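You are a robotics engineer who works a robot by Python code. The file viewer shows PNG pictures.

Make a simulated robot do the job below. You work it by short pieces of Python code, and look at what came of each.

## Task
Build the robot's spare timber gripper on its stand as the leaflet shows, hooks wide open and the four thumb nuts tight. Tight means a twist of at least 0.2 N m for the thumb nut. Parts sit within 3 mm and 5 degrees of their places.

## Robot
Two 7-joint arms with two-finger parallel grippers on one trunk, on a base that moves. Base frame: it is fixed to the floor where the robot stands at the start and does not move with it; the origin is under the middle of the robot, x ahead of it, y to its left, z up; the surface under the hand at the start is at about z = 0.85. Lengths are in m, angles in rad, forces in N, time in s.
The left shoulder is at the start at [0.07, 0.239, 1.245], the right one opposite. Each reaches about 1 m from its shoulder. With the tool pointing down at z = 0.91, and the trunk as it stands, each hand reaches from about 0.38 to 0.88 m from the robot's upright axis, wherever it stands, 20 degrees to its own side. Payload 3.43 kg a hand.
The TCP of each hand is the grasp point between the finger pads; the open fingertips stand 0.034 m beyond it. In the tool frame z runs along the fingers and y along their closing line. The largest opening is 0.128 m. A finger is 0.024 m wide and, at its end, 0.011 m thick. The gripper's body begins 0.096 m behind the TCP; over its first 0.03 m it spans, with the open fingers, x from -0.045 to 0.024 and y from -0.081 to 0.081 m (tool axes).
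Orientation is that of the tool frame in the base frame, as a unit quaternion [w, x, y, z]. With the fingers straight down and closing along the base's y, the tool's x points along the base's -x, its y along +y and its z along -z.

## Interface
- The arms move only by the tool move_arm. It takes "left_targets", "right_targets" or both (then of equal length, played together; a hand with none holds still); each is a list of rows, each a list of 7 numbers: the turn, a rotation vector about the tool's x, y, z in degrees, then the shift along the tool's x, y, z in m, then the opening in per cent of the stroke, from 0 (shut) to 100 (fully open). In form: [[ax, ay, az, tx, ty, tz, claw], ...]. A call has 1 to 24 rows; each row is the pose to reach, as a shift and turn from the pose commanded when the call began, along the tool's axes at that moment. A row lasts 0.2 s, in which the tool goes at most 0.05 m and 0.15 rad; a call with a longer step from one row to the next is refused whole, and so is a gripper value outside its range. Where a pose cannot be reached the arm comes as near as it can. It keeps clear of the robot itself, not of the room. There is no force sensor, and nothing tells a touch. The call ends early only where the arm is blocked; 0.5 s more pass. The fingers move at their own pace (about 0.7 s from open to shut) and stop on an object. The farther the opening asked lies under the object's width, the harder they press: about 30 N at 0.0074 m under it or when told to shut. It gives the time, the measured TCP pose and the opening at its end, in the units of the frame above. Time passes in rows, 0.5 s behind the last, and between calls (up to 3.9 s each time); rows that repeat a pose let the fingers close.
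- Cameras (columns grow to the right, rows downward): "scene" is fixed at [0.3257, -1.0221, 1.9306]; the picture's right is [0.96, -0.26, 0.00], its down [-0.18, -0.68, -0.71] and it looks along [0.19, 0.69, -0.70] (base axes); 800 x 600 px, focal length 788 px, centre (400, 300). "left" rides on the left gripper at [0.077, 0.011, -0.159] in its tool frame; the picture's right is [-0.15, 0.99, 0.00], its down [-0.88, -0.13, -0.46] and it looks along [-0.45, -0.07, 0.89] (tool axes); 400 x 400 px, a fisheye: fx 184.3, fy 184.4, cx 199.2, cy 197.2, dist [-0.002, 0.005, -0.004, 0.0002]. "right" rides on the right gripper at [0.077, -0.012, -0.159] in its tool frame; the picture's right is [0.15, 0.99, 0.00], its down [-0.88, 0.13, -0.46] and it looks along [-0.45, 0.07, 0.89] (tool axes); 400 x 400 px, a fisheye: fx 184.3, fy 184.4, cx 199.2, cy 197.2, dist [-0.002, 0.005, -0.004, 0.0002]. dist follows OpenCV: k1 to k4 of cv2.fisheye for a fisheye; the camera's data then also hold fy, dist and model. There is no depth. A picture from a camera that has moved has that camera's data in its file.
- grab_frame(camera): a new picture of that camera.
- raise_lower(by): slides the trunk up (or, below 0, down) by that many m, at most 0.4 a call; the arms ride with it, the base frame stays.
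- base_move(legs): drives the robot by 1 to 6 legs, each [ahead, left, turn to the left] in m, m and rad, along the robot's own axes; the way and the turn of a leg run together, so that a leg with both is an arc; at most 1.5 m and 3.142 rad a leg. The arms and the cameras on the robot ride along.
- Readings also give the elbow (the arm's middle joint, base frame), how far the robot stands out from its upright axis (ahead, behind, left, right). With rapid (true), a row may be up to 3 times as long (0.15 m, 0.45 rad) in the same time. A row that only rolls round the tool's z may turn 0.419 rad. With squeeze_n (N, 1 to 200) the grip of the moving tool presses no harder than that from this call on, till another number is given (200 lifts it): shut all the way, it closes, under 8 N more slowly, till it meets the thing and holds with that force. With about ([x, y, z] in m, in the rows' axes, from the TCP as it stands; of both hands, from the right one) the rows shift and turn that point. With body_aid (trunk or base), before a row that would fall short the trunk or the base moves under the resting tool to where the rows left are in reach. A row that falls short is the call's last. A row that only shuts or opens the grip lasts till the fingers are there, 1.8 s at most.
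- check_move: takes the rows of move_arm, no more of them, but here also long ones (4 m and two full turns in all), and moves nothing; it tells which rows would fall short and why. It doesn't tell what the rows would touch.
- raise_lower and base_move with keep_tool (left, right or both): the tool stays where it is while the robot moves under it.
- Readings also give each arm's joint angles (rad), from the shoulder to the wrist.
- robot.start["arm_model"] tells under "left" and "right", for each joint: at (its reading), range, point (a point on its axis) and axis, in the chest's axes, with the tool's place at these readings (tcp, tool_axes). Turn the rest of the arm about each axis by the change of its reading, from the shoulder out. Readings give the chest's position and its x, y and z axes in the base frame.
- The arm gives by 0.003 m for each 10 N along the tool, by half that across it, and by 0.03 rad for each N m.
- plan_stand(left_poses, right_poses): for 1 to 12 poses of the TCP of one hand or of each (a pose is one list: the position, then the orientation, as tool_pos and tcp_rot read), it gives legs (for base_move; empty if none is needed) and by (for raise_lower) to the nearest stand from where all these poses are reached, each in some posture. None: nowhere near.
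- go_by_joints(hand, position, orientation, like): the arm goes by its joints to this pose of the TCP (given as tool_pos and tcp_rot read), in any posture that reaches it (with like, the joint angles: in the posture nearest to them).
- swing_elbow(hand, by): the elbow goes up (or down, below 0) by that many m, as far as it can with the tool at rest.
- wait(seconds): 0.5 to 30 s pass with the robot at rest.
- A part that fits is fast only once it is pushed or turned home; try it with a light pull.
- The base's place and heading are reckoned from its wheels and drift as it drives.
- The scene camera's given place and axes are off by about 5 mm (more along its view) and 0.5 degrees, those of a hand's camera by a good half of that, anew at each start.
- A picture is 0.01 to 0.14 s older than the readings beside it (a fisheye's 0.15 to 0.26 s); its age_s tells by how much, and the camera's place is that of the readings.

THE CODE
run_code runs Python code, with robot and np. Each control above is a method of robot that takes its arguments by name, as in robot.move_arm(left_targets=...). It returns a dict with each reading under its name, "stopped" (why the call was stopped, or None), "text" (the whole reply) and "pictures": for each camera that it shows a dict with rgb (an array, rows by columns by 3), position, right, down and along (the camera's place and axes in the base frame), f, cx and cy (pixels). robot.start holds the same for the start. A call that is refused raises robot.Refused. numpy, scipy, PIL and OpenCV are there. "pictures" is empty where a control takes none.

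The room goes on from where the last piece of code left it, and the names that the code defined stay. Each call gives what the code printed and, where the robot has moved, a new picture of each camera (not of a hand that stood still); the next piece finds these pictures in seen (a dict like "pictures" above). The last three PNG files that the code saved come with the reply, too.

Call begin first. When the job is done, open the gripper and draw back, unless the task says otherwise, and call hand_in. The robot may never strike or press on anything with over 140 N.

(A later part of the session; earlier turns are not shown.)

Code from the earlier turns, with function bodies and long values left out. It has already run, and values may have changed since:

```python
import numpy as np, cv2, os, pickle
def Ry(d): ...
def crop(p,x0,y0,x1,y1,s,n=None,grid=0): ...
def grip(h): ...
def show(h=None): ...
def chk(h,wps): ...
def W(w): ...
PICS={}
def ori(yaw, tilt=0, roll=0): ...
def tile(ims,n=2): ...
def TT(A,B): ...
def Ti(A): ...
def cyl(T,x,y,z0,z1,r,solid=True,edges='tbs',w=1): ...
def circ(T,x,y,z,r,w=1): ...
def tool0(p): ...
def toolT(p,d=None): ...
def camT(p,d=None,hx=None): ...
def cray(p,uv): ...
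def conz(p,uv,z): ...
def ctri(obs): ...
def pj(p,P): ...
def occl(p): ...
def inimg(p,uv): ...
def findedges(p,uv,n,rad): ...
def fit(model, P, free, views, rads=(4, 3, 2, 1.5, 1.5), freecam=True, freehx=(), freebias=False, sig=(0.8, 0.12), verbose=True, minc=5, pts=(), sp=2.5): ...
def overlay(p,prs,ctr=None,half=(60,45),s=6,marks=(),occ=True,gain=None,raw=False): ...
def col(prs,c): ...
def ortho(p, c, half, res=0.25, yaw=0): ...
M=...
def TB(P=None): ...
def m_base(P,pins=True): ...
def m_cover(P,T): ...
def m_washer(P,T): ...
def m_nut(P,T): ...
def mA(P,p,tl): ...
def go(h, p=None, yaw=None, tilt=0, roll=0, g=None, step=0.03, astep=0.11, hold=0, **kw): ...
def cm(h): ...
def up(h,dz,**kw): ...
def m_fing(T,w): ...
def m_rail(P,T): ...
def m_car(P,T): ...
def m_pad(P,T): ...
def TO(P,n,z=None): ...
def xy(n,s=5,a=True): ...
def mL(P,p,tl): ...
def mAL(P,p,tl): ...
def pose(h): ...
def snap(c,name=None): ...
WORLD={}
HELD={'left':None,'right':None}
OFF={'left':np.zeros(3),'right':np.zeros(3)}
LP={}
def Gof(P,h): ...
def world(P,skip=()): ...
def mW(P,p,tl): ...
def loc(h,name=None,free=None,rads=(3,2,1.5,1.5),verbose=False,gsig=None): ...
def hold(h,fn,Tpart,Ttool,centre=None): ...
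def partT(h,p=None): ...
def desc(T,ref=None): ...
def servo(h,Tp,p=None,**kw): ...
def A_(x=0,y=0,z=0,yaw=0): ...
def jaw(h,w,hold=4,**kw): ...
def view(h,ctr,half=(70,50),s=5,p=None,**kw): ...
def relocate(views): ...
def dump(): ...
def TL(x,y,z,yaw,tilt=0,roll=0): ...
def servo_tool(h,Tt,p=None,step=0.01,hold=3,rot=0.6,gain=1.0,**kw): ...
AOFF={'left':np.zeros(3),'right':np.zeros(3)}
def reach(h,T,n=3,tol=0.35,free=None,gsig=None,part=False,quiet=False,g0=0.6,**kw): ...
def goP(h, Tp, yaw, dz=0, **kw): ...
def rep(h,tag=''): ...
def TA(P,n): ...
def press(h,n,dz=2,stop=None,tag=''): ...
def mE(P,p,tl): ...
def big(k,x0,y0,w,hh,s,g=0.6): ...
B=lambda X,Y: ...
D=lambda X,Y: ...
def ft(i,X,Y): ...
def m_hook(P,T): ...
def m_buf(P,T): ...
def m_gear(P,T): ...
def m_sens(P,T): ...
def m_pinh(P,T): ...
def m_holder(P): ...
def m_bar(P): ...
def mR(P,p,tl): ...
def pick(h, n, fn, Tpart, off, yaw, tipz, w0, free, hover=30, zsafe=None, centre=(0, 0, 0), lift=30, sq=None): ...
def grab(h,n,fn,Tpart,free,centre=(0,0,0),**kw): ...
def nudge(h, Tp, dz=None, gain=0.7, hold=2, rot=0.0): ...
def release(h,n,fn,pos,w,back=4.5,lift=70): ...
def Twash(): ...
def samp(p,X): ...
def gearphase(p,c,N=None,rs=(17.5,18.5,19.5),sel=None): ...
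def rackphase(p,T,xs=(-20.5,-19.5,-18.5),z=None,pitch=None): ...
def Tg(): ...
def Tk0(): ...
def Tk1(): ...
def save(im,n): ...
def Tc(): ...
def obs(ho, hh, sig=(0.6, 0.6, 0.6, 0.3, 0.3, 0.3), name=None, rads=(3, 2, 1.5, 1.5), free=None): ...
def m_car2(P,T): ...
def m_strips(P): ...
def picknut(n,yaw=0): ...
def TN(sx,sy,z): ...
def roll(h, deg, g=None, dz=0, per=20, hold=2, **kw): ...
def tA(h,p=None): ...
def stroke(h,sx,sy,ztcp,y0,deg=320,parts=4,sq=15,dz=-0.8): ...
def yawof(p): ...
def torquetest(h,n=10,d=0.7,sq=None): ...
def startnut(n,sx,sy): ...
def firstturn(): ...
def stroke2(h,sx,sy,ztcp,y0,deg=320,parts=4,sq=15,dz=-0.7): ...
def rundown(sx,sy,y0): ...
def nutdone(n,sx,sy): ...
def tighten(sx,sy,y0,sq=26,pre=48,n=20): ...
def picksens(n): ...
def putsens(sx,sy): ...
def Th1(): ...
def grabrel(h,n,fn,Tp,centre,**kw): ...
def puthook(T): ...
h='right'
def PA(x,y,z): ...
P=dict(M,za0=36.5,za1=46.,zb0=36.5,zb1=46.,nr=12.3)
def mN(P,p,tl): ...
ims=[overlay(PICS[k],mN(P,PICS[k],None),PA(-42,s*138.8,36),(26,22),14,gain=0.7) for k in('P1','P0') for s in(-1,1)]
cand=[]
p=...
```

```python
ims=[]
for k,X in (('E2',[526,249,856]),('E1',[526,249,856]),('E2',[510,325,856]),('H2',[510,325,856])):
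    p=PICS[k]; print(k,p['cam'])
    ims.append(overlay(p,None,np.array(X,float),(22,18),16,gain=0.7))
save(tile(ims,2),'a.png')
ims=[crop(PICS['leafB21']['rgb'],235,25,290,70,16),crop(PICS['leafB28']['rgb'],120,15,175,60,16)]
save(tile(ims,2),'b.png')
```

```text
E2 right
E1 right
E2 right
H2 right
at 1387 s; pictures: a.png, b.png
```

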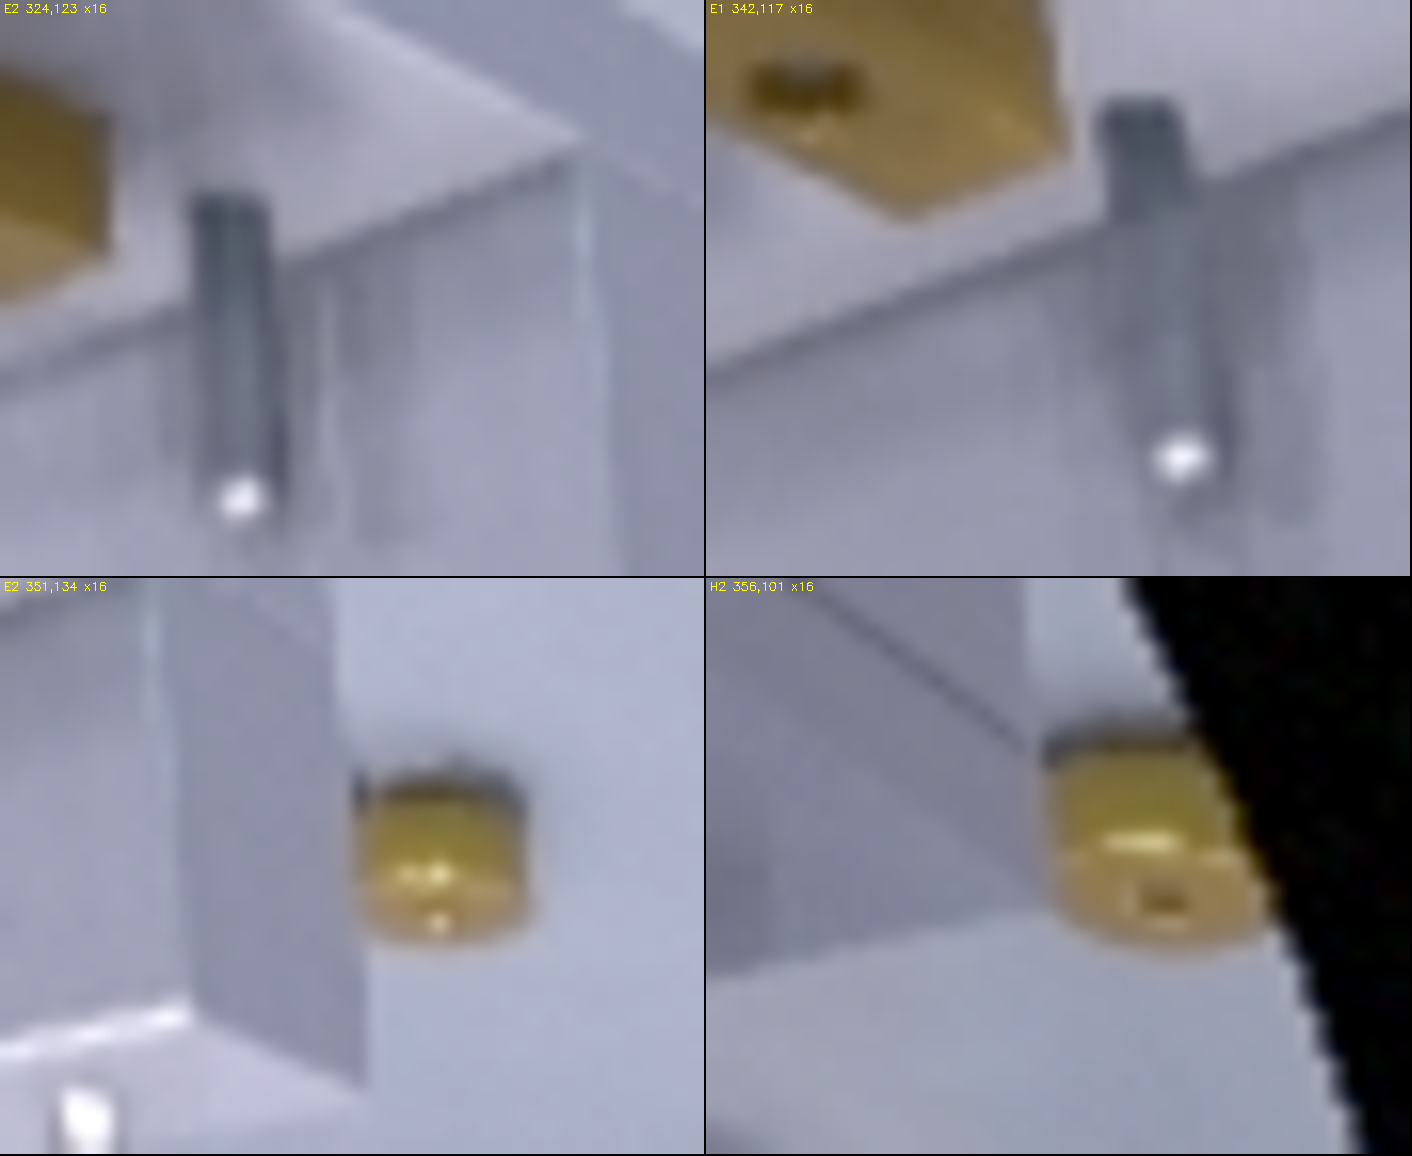

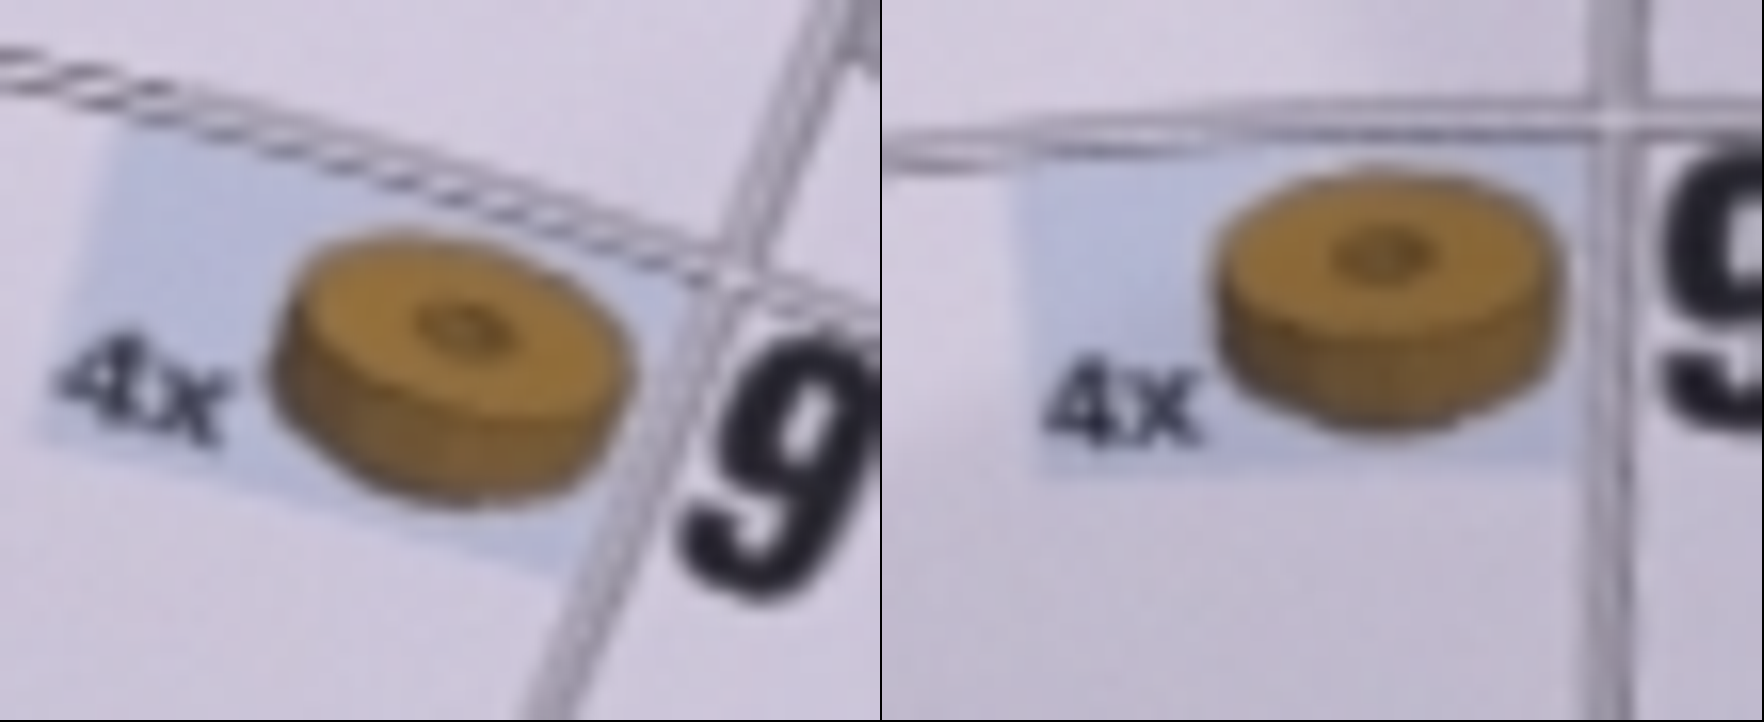

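```python
M['nh']=13.1
m_nut=lambda P,T:[cyl(T,0,0,4.6,P['nh'],P['nr']),circ(T,0,0,P['nh'],P['ni'])]
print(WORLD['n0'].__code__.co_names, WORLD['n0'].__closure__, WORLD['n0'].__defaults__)
for n in('n0','n1','n2','n3'): WORLD[n]=(lambda P,n=n:m_nut(P,TA(P,n))); M[n+'z']=33.4
print(chk(h,[(PA(-62,-94,80)/1000,ori(5.5,45))]))
print(chk(h,[(PA(-58,-94,76)/1000,ori(5.5,52))]))
def enh(p,X,half=(14,14),s=24,lo=None,hi=None,prs=None,marks=()):
    q=dict(p); c=pj(p,X)[0].round().astype(int); g=p['rgb'].astype(float); sub=g[c[1]-6:c[1]+7,c[0]-6:c[0]+7]
    lo=sub.min() if lo is None else lo; hi=sub.max() if hi is None else hi
    q['rgb']=np.clip((g-lo)/(hi-lo)*255,0,255).astype(np.uint8)
    return overlay(q,prs,X,half,s,marks=marks,occ=False)
hc=lambda y,z,x=-14.5,r=3.3:[circ(TT(TB(),(np.array([x,y,z],float),Ry(90))),0,0,0,r)]
save(tile([enh(PICS[k],PA(-14.5,y,51.3),prs=hc(y,51.3)) for k in('P0','P1') for y in(-94.3,94)],2),'a.png')
```

```text
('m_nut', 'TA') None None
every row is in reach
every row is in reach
at 1387 s; pictures: scene, a.png
```

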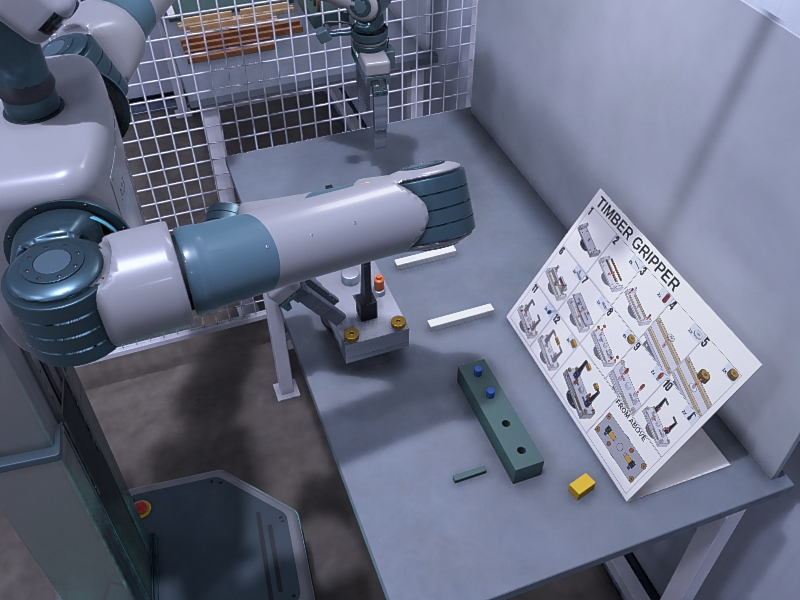

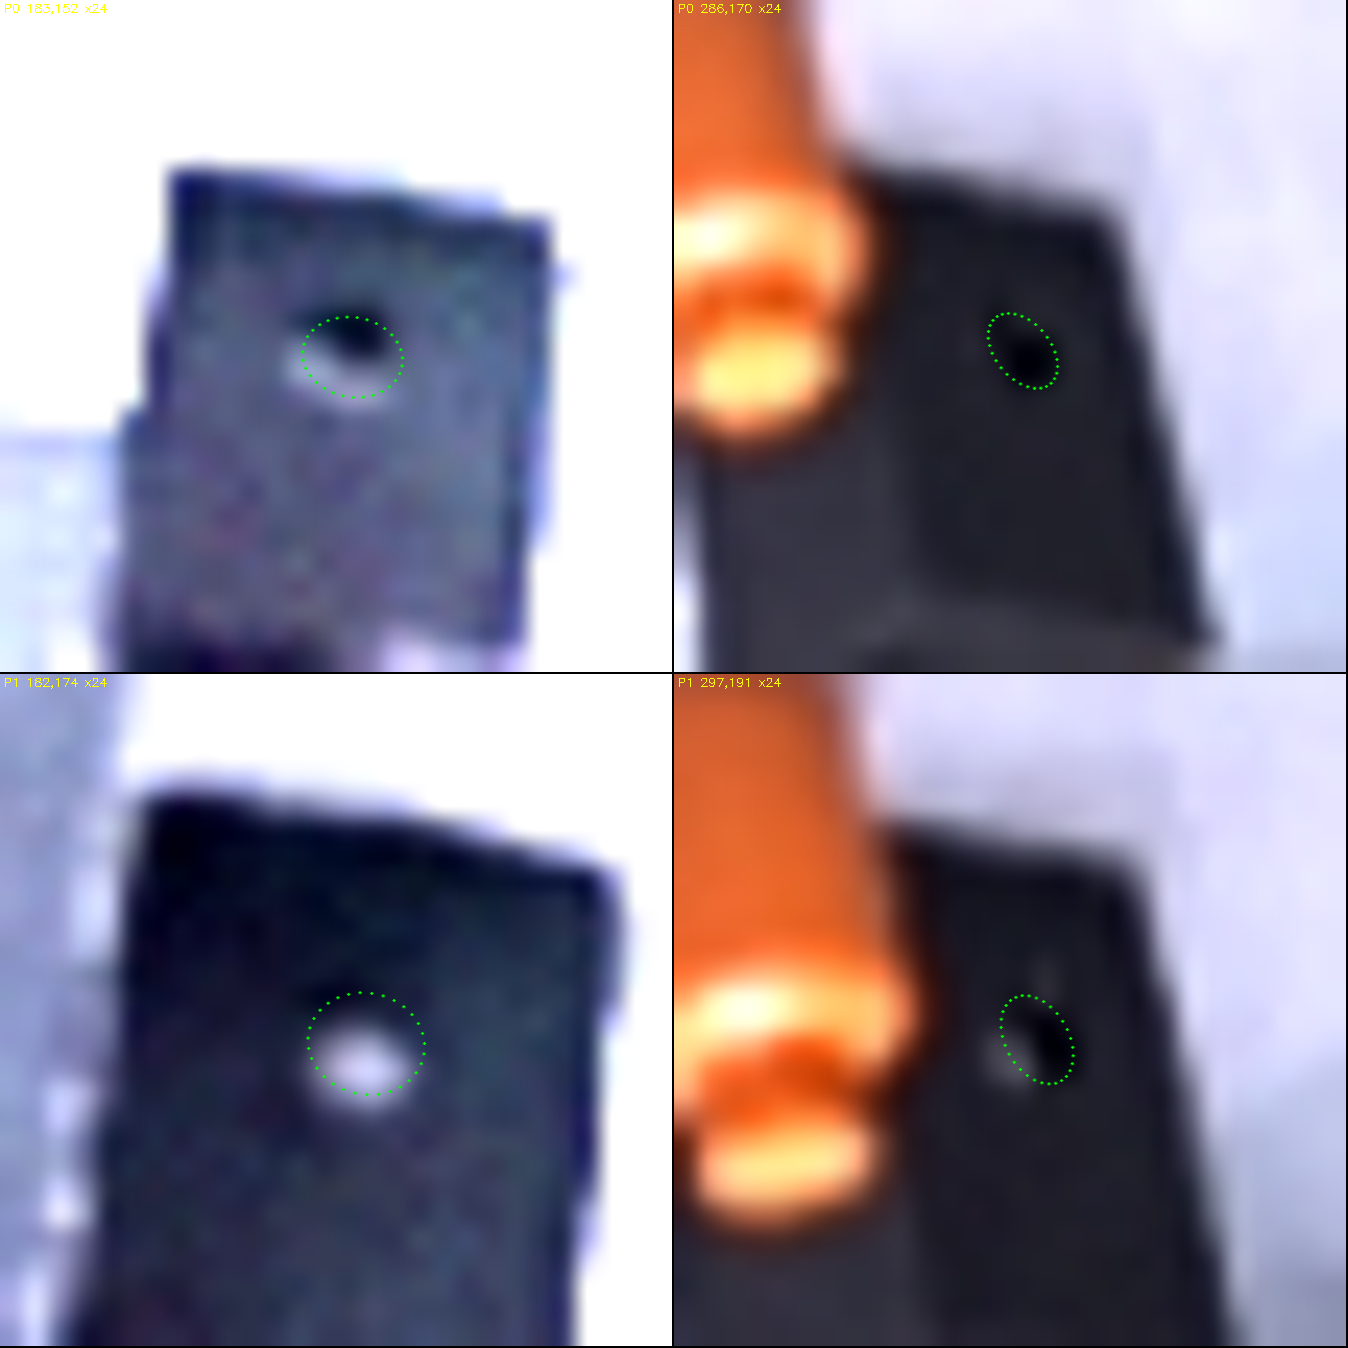

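```python
print(chk(h,[(PA(-58,-94,76)/1000,ori(5.5,52)),(PA(-55,-94,70)/1000,ori(5.5,60))]))
go(h,PA(-58,-94,78),5.5,tilt=50,step=0.01,astep=0.06,hold=3); show(h)
p=loc(h,'P2',free=dict(h0y=.5,h0x=.5,h0z=.5)); print(p['dev'],p['adev'])
save(tile([enh(p,PA(-14.5,y,51.3),prs=hc(y,51.3)) for y in(-94.3,94)],2),'a.png')
save(view(h,PA(-14.5,-94,51),(45,45),10,raw=True,gain=0.6),'b.png')
```

```text
every row is in reach
right [ 0.4503 -0.0787  0.9799] rpy [ -0.65 -50.08   5.97] w 0.03 q [1.508, -0.251, -2.311, 2.368, -2.546, 1.939, -0.449] elb [0.5359, -0.2289, 1.288] stop None t 1388.9
h0y=-94.28(0.21) h0x=-0.08(0.47) h0z=35.75(0.28) | [(1516, 0.27)]
[-2.1487  0.3167 -0.7406] [-0.3606 -0.0697  0.0755]
at 1389 s; pictures: scene, right, a.png, b.png
```

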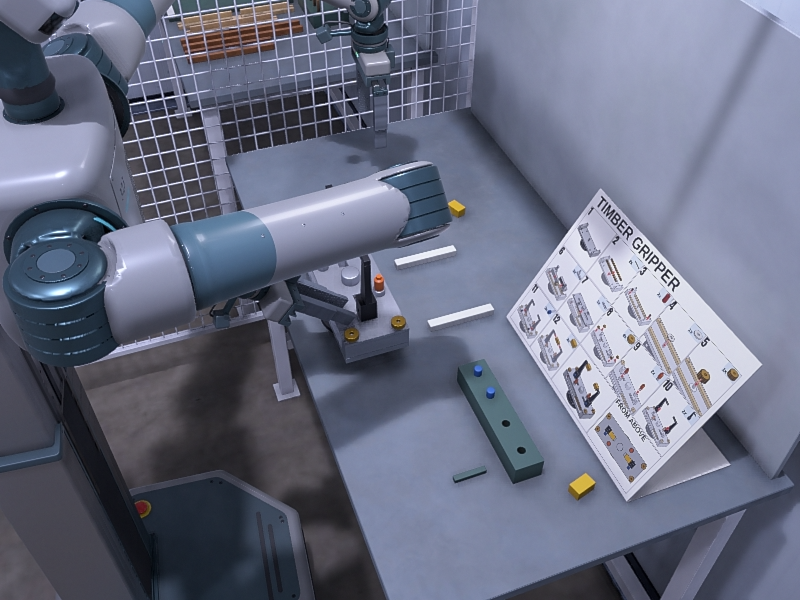

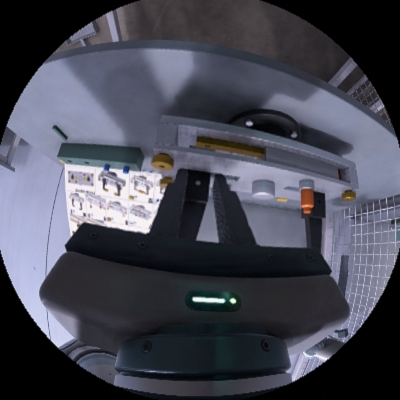

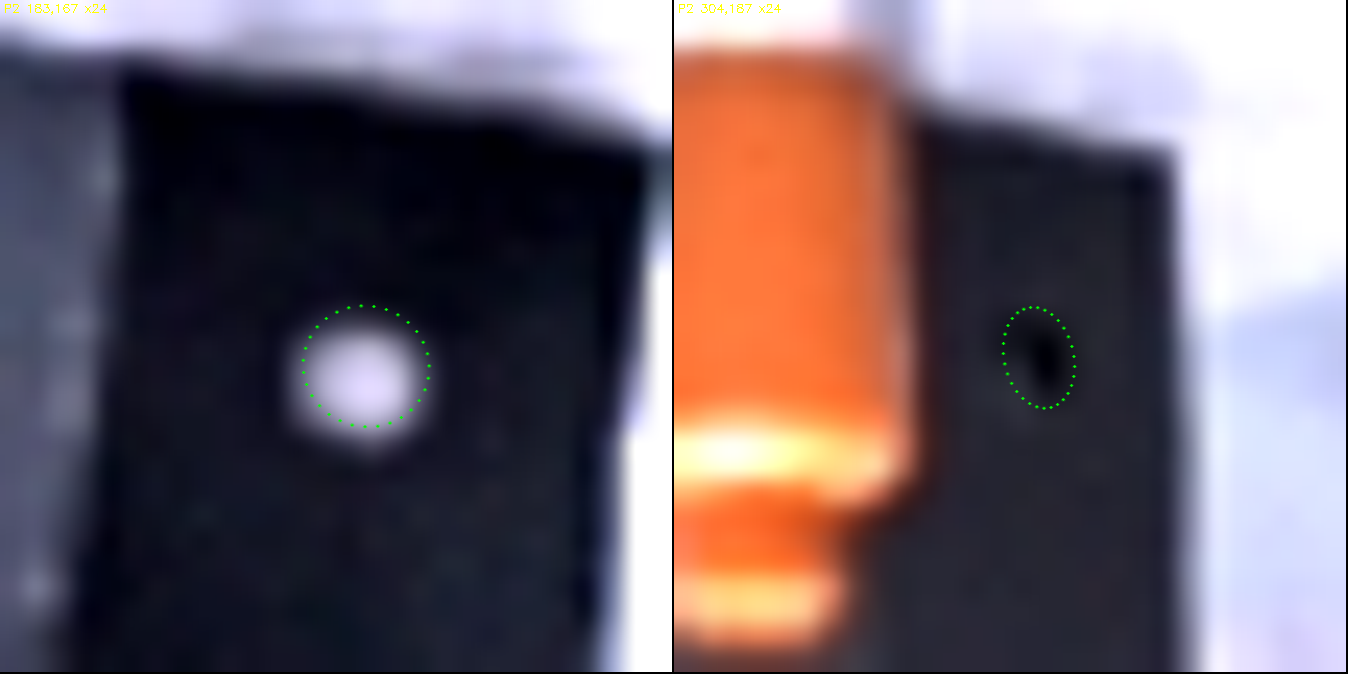

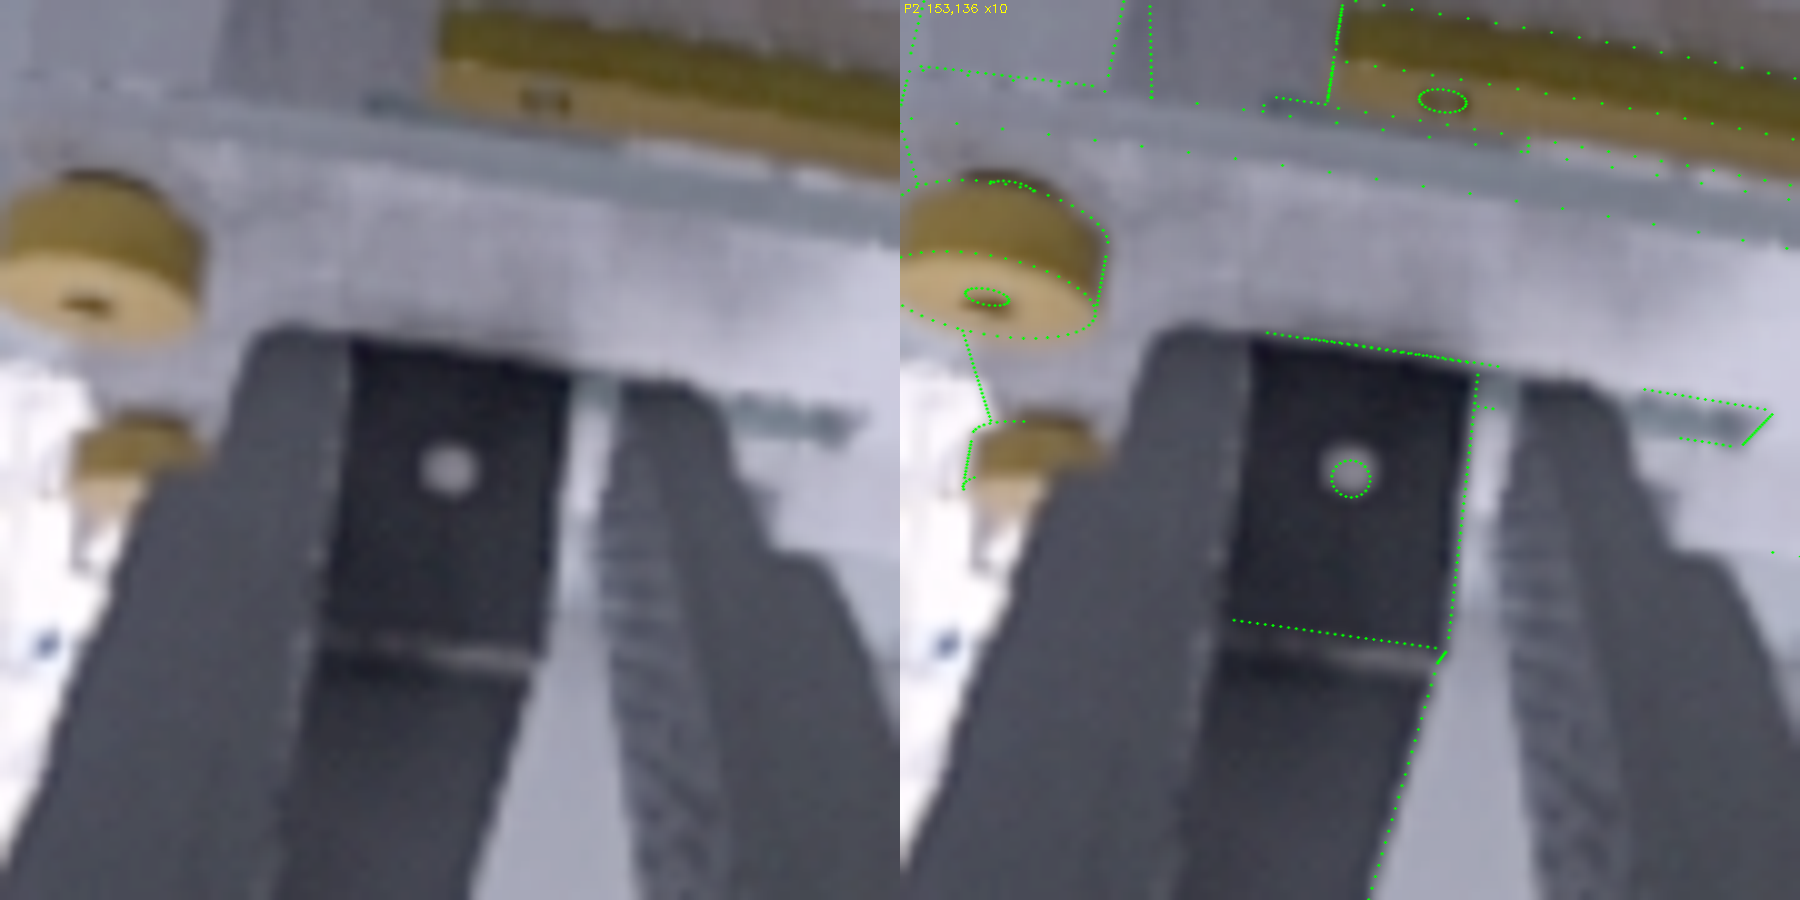

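```python
M['hhz']=16.4; M['hhr']=3.1; M['h0z']=M['h1z']=35.7
go(h,PA(-68,-94,95),5.5,tilt=35,step=0.015)
go(h,PA(-75,-105,150),5.5,tilt=20,step=0.02)
go(h,(470,-240,1080),5.5,tilt=0)
go(h,(620,-240,1060),-160,tilt=0); show(h)
print(chk(h,[(np.array([630,-230,1000])/1000,ori(-160,-55)),(np.array([648,-223,920])/1000,ori(-160,-55))]))
print(chk(h,[(np.array([630,-280,1000])/1000,ori(-160,-55)),(np.array([652,-273,920])/1000,ori(-160,-55))]))
p=loc(h,'Q0',free={**xy('q0',1,False),**xy('q1',1,False)})
save(view(h,(673,-240,890),(50,35),9,raw=True),'a.png')
```

```text
right [ 0.617  -0.24    1.0586] rpy [   0.21   -0.15 -160.1 ] w 0.03 q [1.742, 0.527, -1.93, 1.915, -1.52, 1.267, 1.004] elb [0.5082, -0.547, 1.3976] stop None t 1399.0
right hand would fall short: row 1, 2 (row 1: joint 5 at its end (1 is at the shoulder); short by 0.008 m and 0.122 rad; another posture of the arm reaches the last pose; with body_aid the robot looks for a place from which the rows are in reach)
right hand would fall short: row 1, 2 (row 1: joint 5 at its end (1 is at the shoulder); short by 0.009 m and 0.122 rad; another posture of the arm reaches the last pose; with body_aid the robot looks for a place from which the rows are in reach)
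q0x=670.34(0.46) q0y=-215.44(0.48) q1x=674.95(0.54) q1y=-265.20(0.48) | [(1755, 0.67)]
at 1399 s; pictures: scene, right, a.png
```

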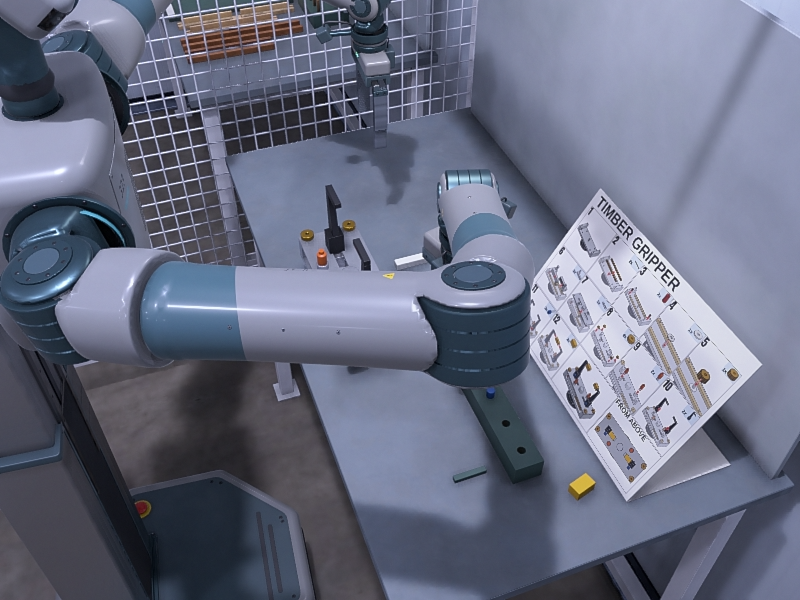

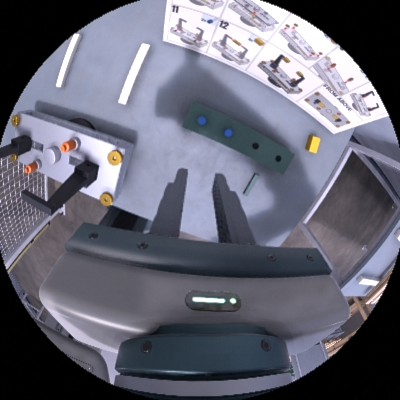

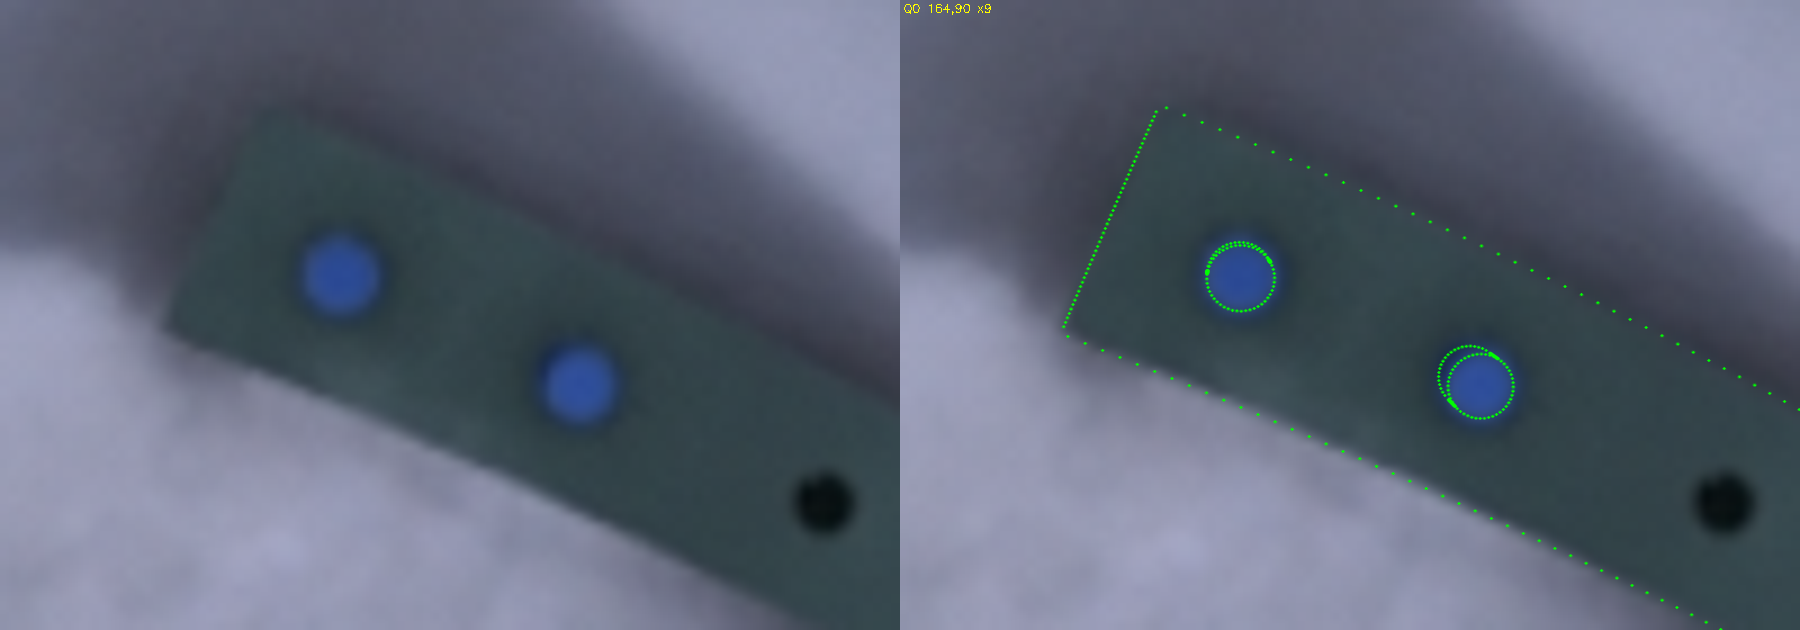

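```python
TH=35
def pinG(s=1.0,gap=1.5,th=TH):
    # pin frame (origin under the head, z toward the head) in the tool frame
    c,sn=np.cos(np.radians(th)),np.sin(np.radians(th)); d=np.array([-c,0,sn])
    o=np.array([-12+s,0,34.])+d*(s*c+gap); z=-d; y=np.array([0,1.,0]); return (o,np.c_[np.cross(y,z),y,z])
def pickT(n,yaw,dz=0):
    R=ori(yaw,TH-90); G=pinG(); o=np.array([M[n+'x'],M[n+'y'],M['tz']+M['hoh']+dz]); return (o-R@G[0],R)
T=pickT('q0',-160); print(T[0],TT(T,pinG())[1][:,2])
for psi in (-10,0,30,40,50,60):
    for n in('q0','q1'):
        a=pickT(n,psi-180,90); b=pickT(n,psi-180)
        print(psi,n,chk(h,[(cm(h)/1000,ori(psi-180)),(a[0]/1000,a[1]),(b[0]/1000,b[1])])[:200])
for j in robot.start['arm_model']['right'].get('joints',robot.start['arm_model']['right']): print(j if isinstance(j,str) else j['range'])
```

```text
[ 650.0931 -222.8073  919.5876] [0. 0. 1.]
-10 q0 every row is in reach
-10 q1 every row is in reach
0 q0 right hand would fall short: row 3 (row 3: joint 3, 5 at its end (1 is at the shoulder); short by 0.024 m and 0.017 rad; another posture of the arm reaches the last pose; with body_aid the robot looks
0 q1 right hand would fall short: row 2, 3 (row 2: joint 5 at its end (1 is at the shoulder); short by 0.004 m and 0.052 rad; another posture of the arm reaches the last pose; with body_aid the robot looks
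30 q0 every row is in reach
30 q1 every row is in reach
40 q0 every row is in reach
40 q1 every row is in reach
50 q0 every row is in reach
50 q1 every row is in reach
60 q0 every row is in reach
60 q1 every row is in reach
at
range
point
axis
slides
tcp
tool_axes
at 1399 s; pictures: scene
```

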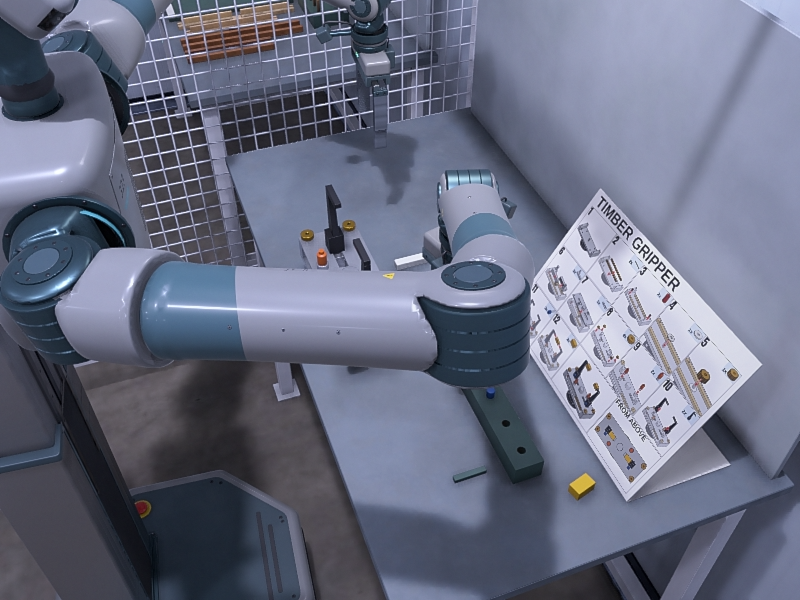

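```python
print(np.round(robot.start['arm_model']['right']['range'],2).tolist())
yawp=-140
go(h,None,yawp,g=W(0.028))
T=pickT('q1',yawp,90); go(h,T[0],yawp,tilt=TH-90,astep=0.09,hold=2); show(h)
p=loc(h,'Q1'); print(p['dev'],p['adev'])
T=pickT('q1',yawp,25); go(h,T[0],yawp,tilt=TH-90,step=0.015,hold=3); show(h)
p=loc(h,'Q2'); print(p['dev'],p['adev'])
fit(mW,M,{**xy('q0',1,False),**xy('q1',1,False),'qr':0.7,'qh':1.5,'hoh':0.7,'hox':1,'hoy':1,'how':.5,'hol':1},[PICS[k] for k in('Q0','Q1','Q2','K1','K2')][:3],rads=(2,1.5,1.5))
save(view(h,(673,-250,895),(45,40),10,raw=True),'a.png')
```

```text
[[-1.15, 2.97], [-0.4, 2.57], [-2.57, 2.57], [0.03, 2.51], [-2.86, 2.86], [-2.01, 2.01], [-3.0, 3.0]]
right [ 0.6569 -0.2777  1.008 ] rpy [   0.56   54.76 -139.56] w 0.0279 q [1.176, 0.99, -1.681, 2.162, -2.824, 0.616, 1.038] elb [0.3693, -0.6994, 1.2373] stop None t 1403.4
[-2.7369  0.4104 -2.4801] [-0.3489  0.0637  0.2196]
right [ 0.6558 -0.2782  0.944 ] rpy [   0.72   54.72 -139.48] w 0.0279 q [0.815, 0.942, -1.375, 2.056, -2.812, 0.588, 0.815] elb [0.3341, -0.6874, 1.1548] stop None t 1405.0
[-3.693   0.5788 -1.6919] [-0.3576 -0.1165  0.1362]
q0x=670.08(0.35) q0y=-215.18(0.39) q1x=675.03(0.29) q1y=-264.59(0.26) qr=6.35(0.14) qh=14.93(0.55) hoh=38.65(0.43) hox=678.38(0.22) hoy=-297.75(0.31) how=24.73(0.14) hol=111.13(0.37) | [(2037, 0.41), (1426, 0.21), (1268, 0.23)]
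at 1405 s; pictures: scene, right, a.png
```

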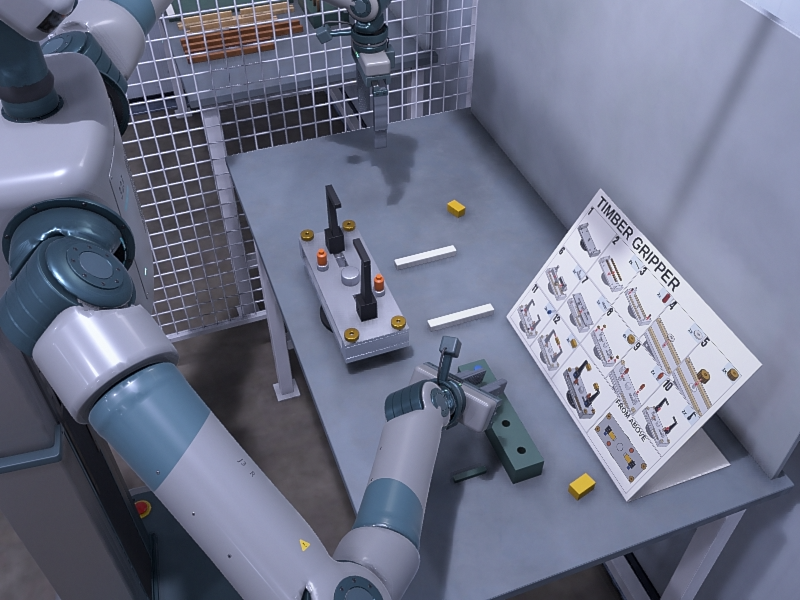

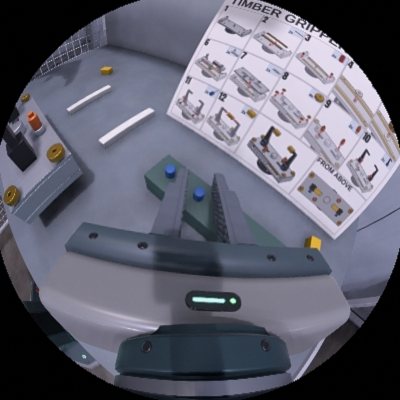

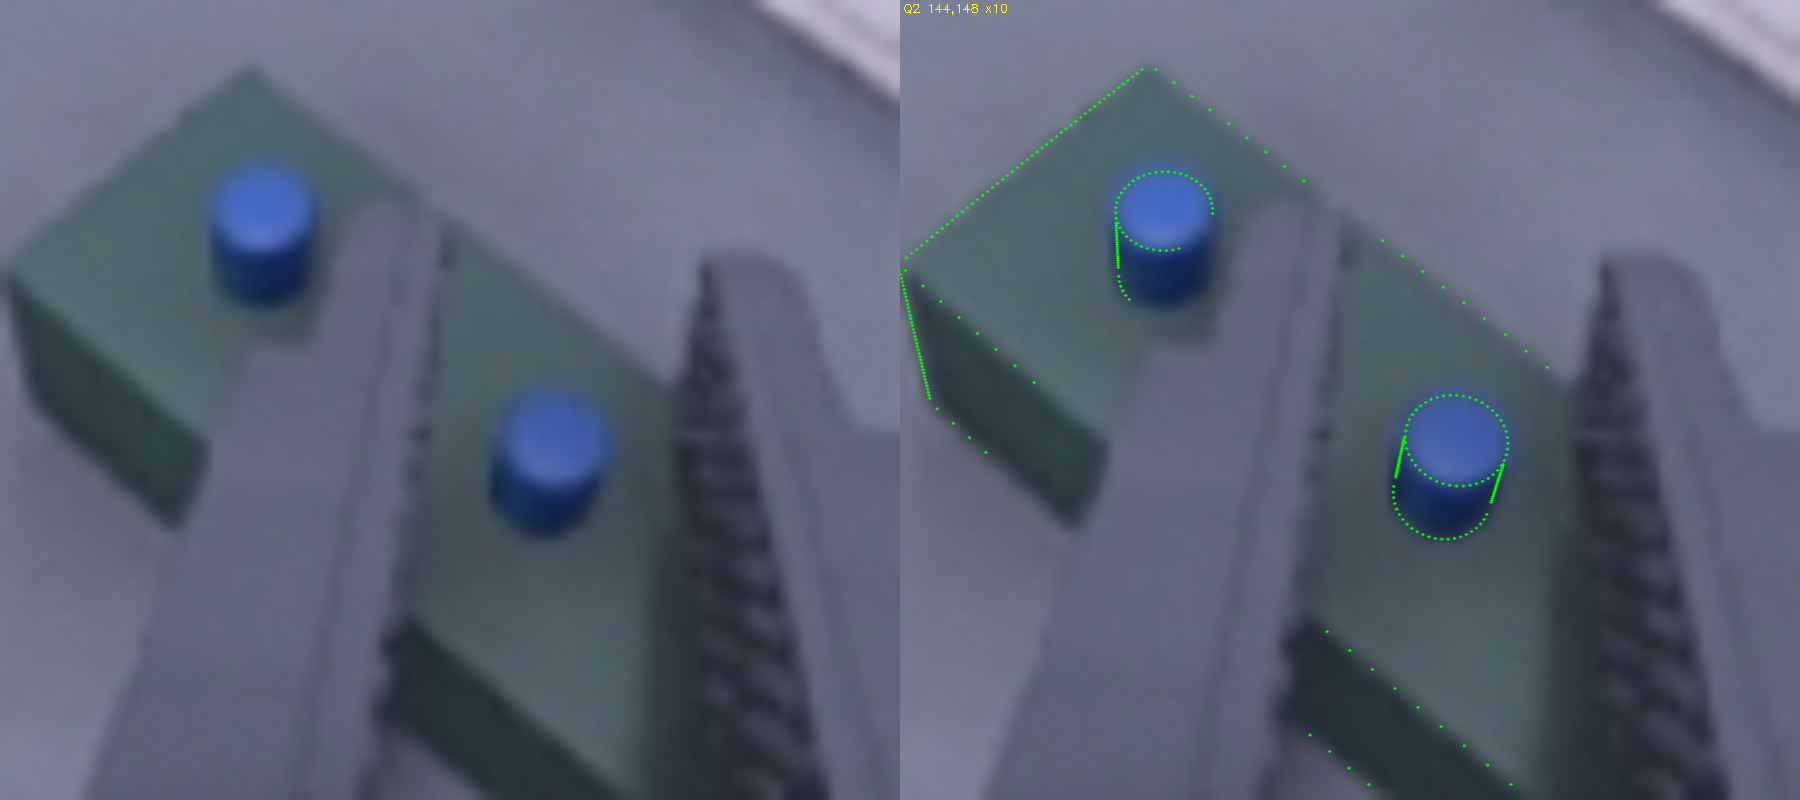

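```python
OFF[h]=LP[h]['dev'].copy(); AOFF[h]=LP[h]['adev']*0.6
reach(h,pickT('q1',yawp,6),2)
reach(h,pickT('q1',yawp,0),3,tol=0.4)
show(h)
p=loc(h,'Q3',free=xy('q1',0.7,False))
Tq=TO(M,'q1',M['tz']+M['hoh']); G=TT(Ti(toolT(p)),Tq); print(G[0],G[1][:,2],'wanted',pinG()[0],pinG()[1][:,2])
save(view(h,Tq[0],(45,40),10,raw=True),'a.png')
```

```text
err [ 1.49 -0.82 -0.82] [ 0.08 -0.16  0.18] dev [-2.2 -0.2 -2.5] [-0.19 -0.25  0.28]
 err [ 0.89 -0.31  0.38] [ 0.05 -0.15  0.15] dev [-1.5 -0.4 -2. ] [-0.19 -0.3   0.32]
 err [ 0.62 -0.41  1.05] [ 0.14  0.34 -0.38] dev [-1.3 -0.7 -1.1] [-0.08  0.12 -0.15]
 err [-0.19  0.63 -0.13] [ 0.08 -0.06  0.14] dev [-1.6 -0.  -1.4] [-0.09 -0.13  0.22]
 err [-0.45 -0.03 -0.  ] [ 0.04 -0.06  0.13] dev [-2.  -0.2 -1.4] [-0.1  -0.16  0.27]
right [ 0.6596 -0.2787  0.9206] rpy [  -0.1    55.06 -139.98] w 0.0279 q [0.646, 0.899, -1.192, 2.0, -2.733, 0.576, 0.632] elb [0.3144, -0.677, 1.1171] stop None t 1409.7
q1x=675.04(0.27) q1y=-264.46(0.30) | [(941, 0.25)]
[-12.7037   0.2396  35.6644] [ 0.8199  0.0004 -0.5725] wanted [-12.8997   0.      35.3302] [ 0.8192 -0.     -0.5736]
at 1410 s; pictures: scene, right, a.png
```

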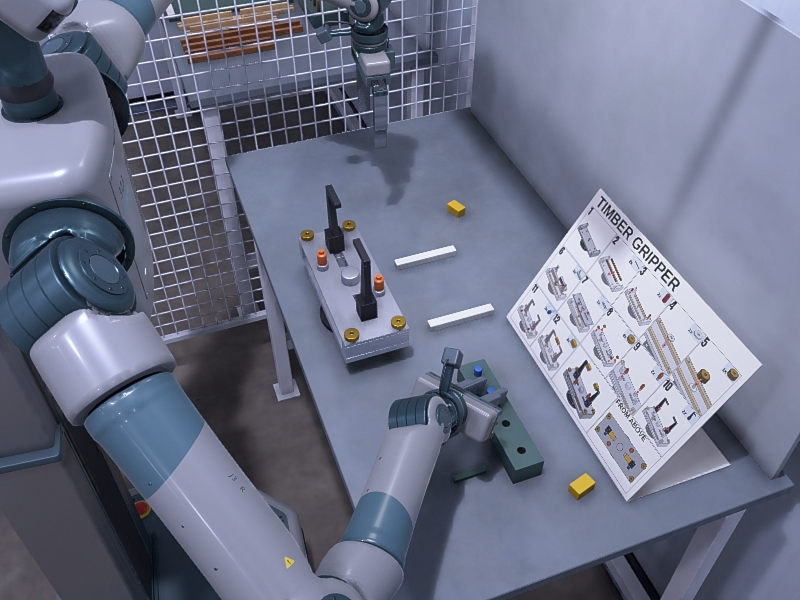

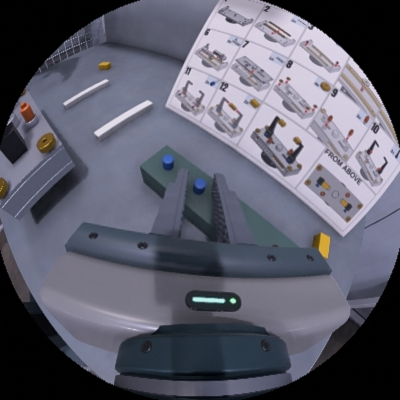

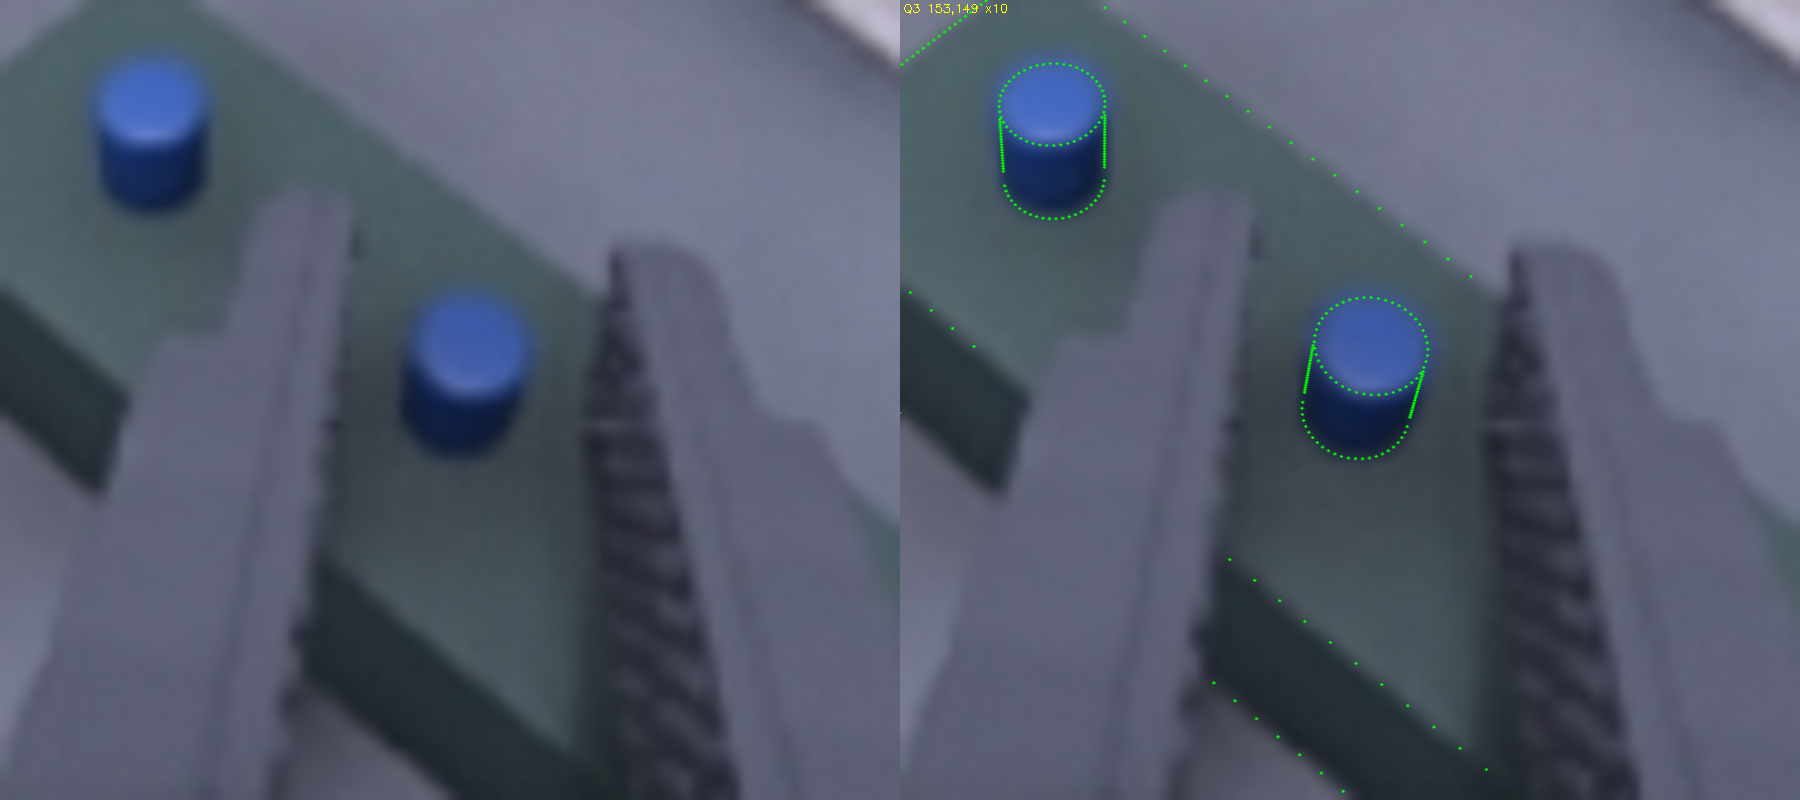

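```python
M.update(ql=30.,qs=2.9)
def m_pin(P,T): return [cyl(T,0,0,0,P['qh'],P['qr']),cyl(T,0,0,-P['ql'],0,P['qs'],edges='bs',w=1.5)]
def grabpin(n):
    p=LP[h]; T0=toolT(p); Tq=TO(M,n,M['tz']+M['hoh']); G=TT(Ti(T0),Tq)
    print('w',jaw(h,0,hold=6))
    z=G[1][:,2].copy(); z[1]=0; z/=np.linalg.norm(z); y=np.array([0,1.,0]); o=G[0].copy(); o[1]=0
    HELD[h]=dict(fn=m_pin,G=(o,np.c_[np.cross(y,z),y,z])); WORLD.pop(n)
    for i in range(6): M['gr%d'%i]=0.
    return Tq
Tq=grabpin('q1')
def repw(ref):
    p=loc(h); T=partT(h); print(np.round(T[0]-ref[0],2),'axis',np.round(np.degrees(T[1][:2,2]),2),'dev',np.round(p['dev'],1),'w',round(grip(h)*1000,1)); return p
repw(Tq)
for dz in (3,4,6,8,8,10):
    nudge(h,Tq,dz,gain=0.6); p=repw(Tq)
save(view(h,partT(h)[0],(45,40),10,raw=True),'a.png')
```

```text
w 12.4
[-0.23 -0.22  0.15] axis [0.06 0.07] dev [-2.  -0.5 -1.2] w 12.4
[-0.02  0.59  3.2 ] axis [0.04 0.06] dev [-2.   0.2 -1.2] w 12.4
[-0.59 -0.65  6.1 ] axis [0.02 0.08] dev [-2.5 -0.7 -2.3] w 12.4
[-0.6  -0.53 12.71] axis [0.14 0.04] dev [-2.8 -1.  -1.6] w 12.4
[ 0.14  0.73 21.56] axis [-0.04  0.05] dev [-2.6 -0.  -0.8] w 12.4
[ 0.32  0.81 28.86] axis [-0.04  0.29] dev [-2.3  0.6 -1.5] w 12.4
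[-0.31  0.91 38.48] axis [0.04 0.05] dev [-2.7  1.1 -1.9] w 12.4
at 1417 s; pictures: scene, right, a.png
```

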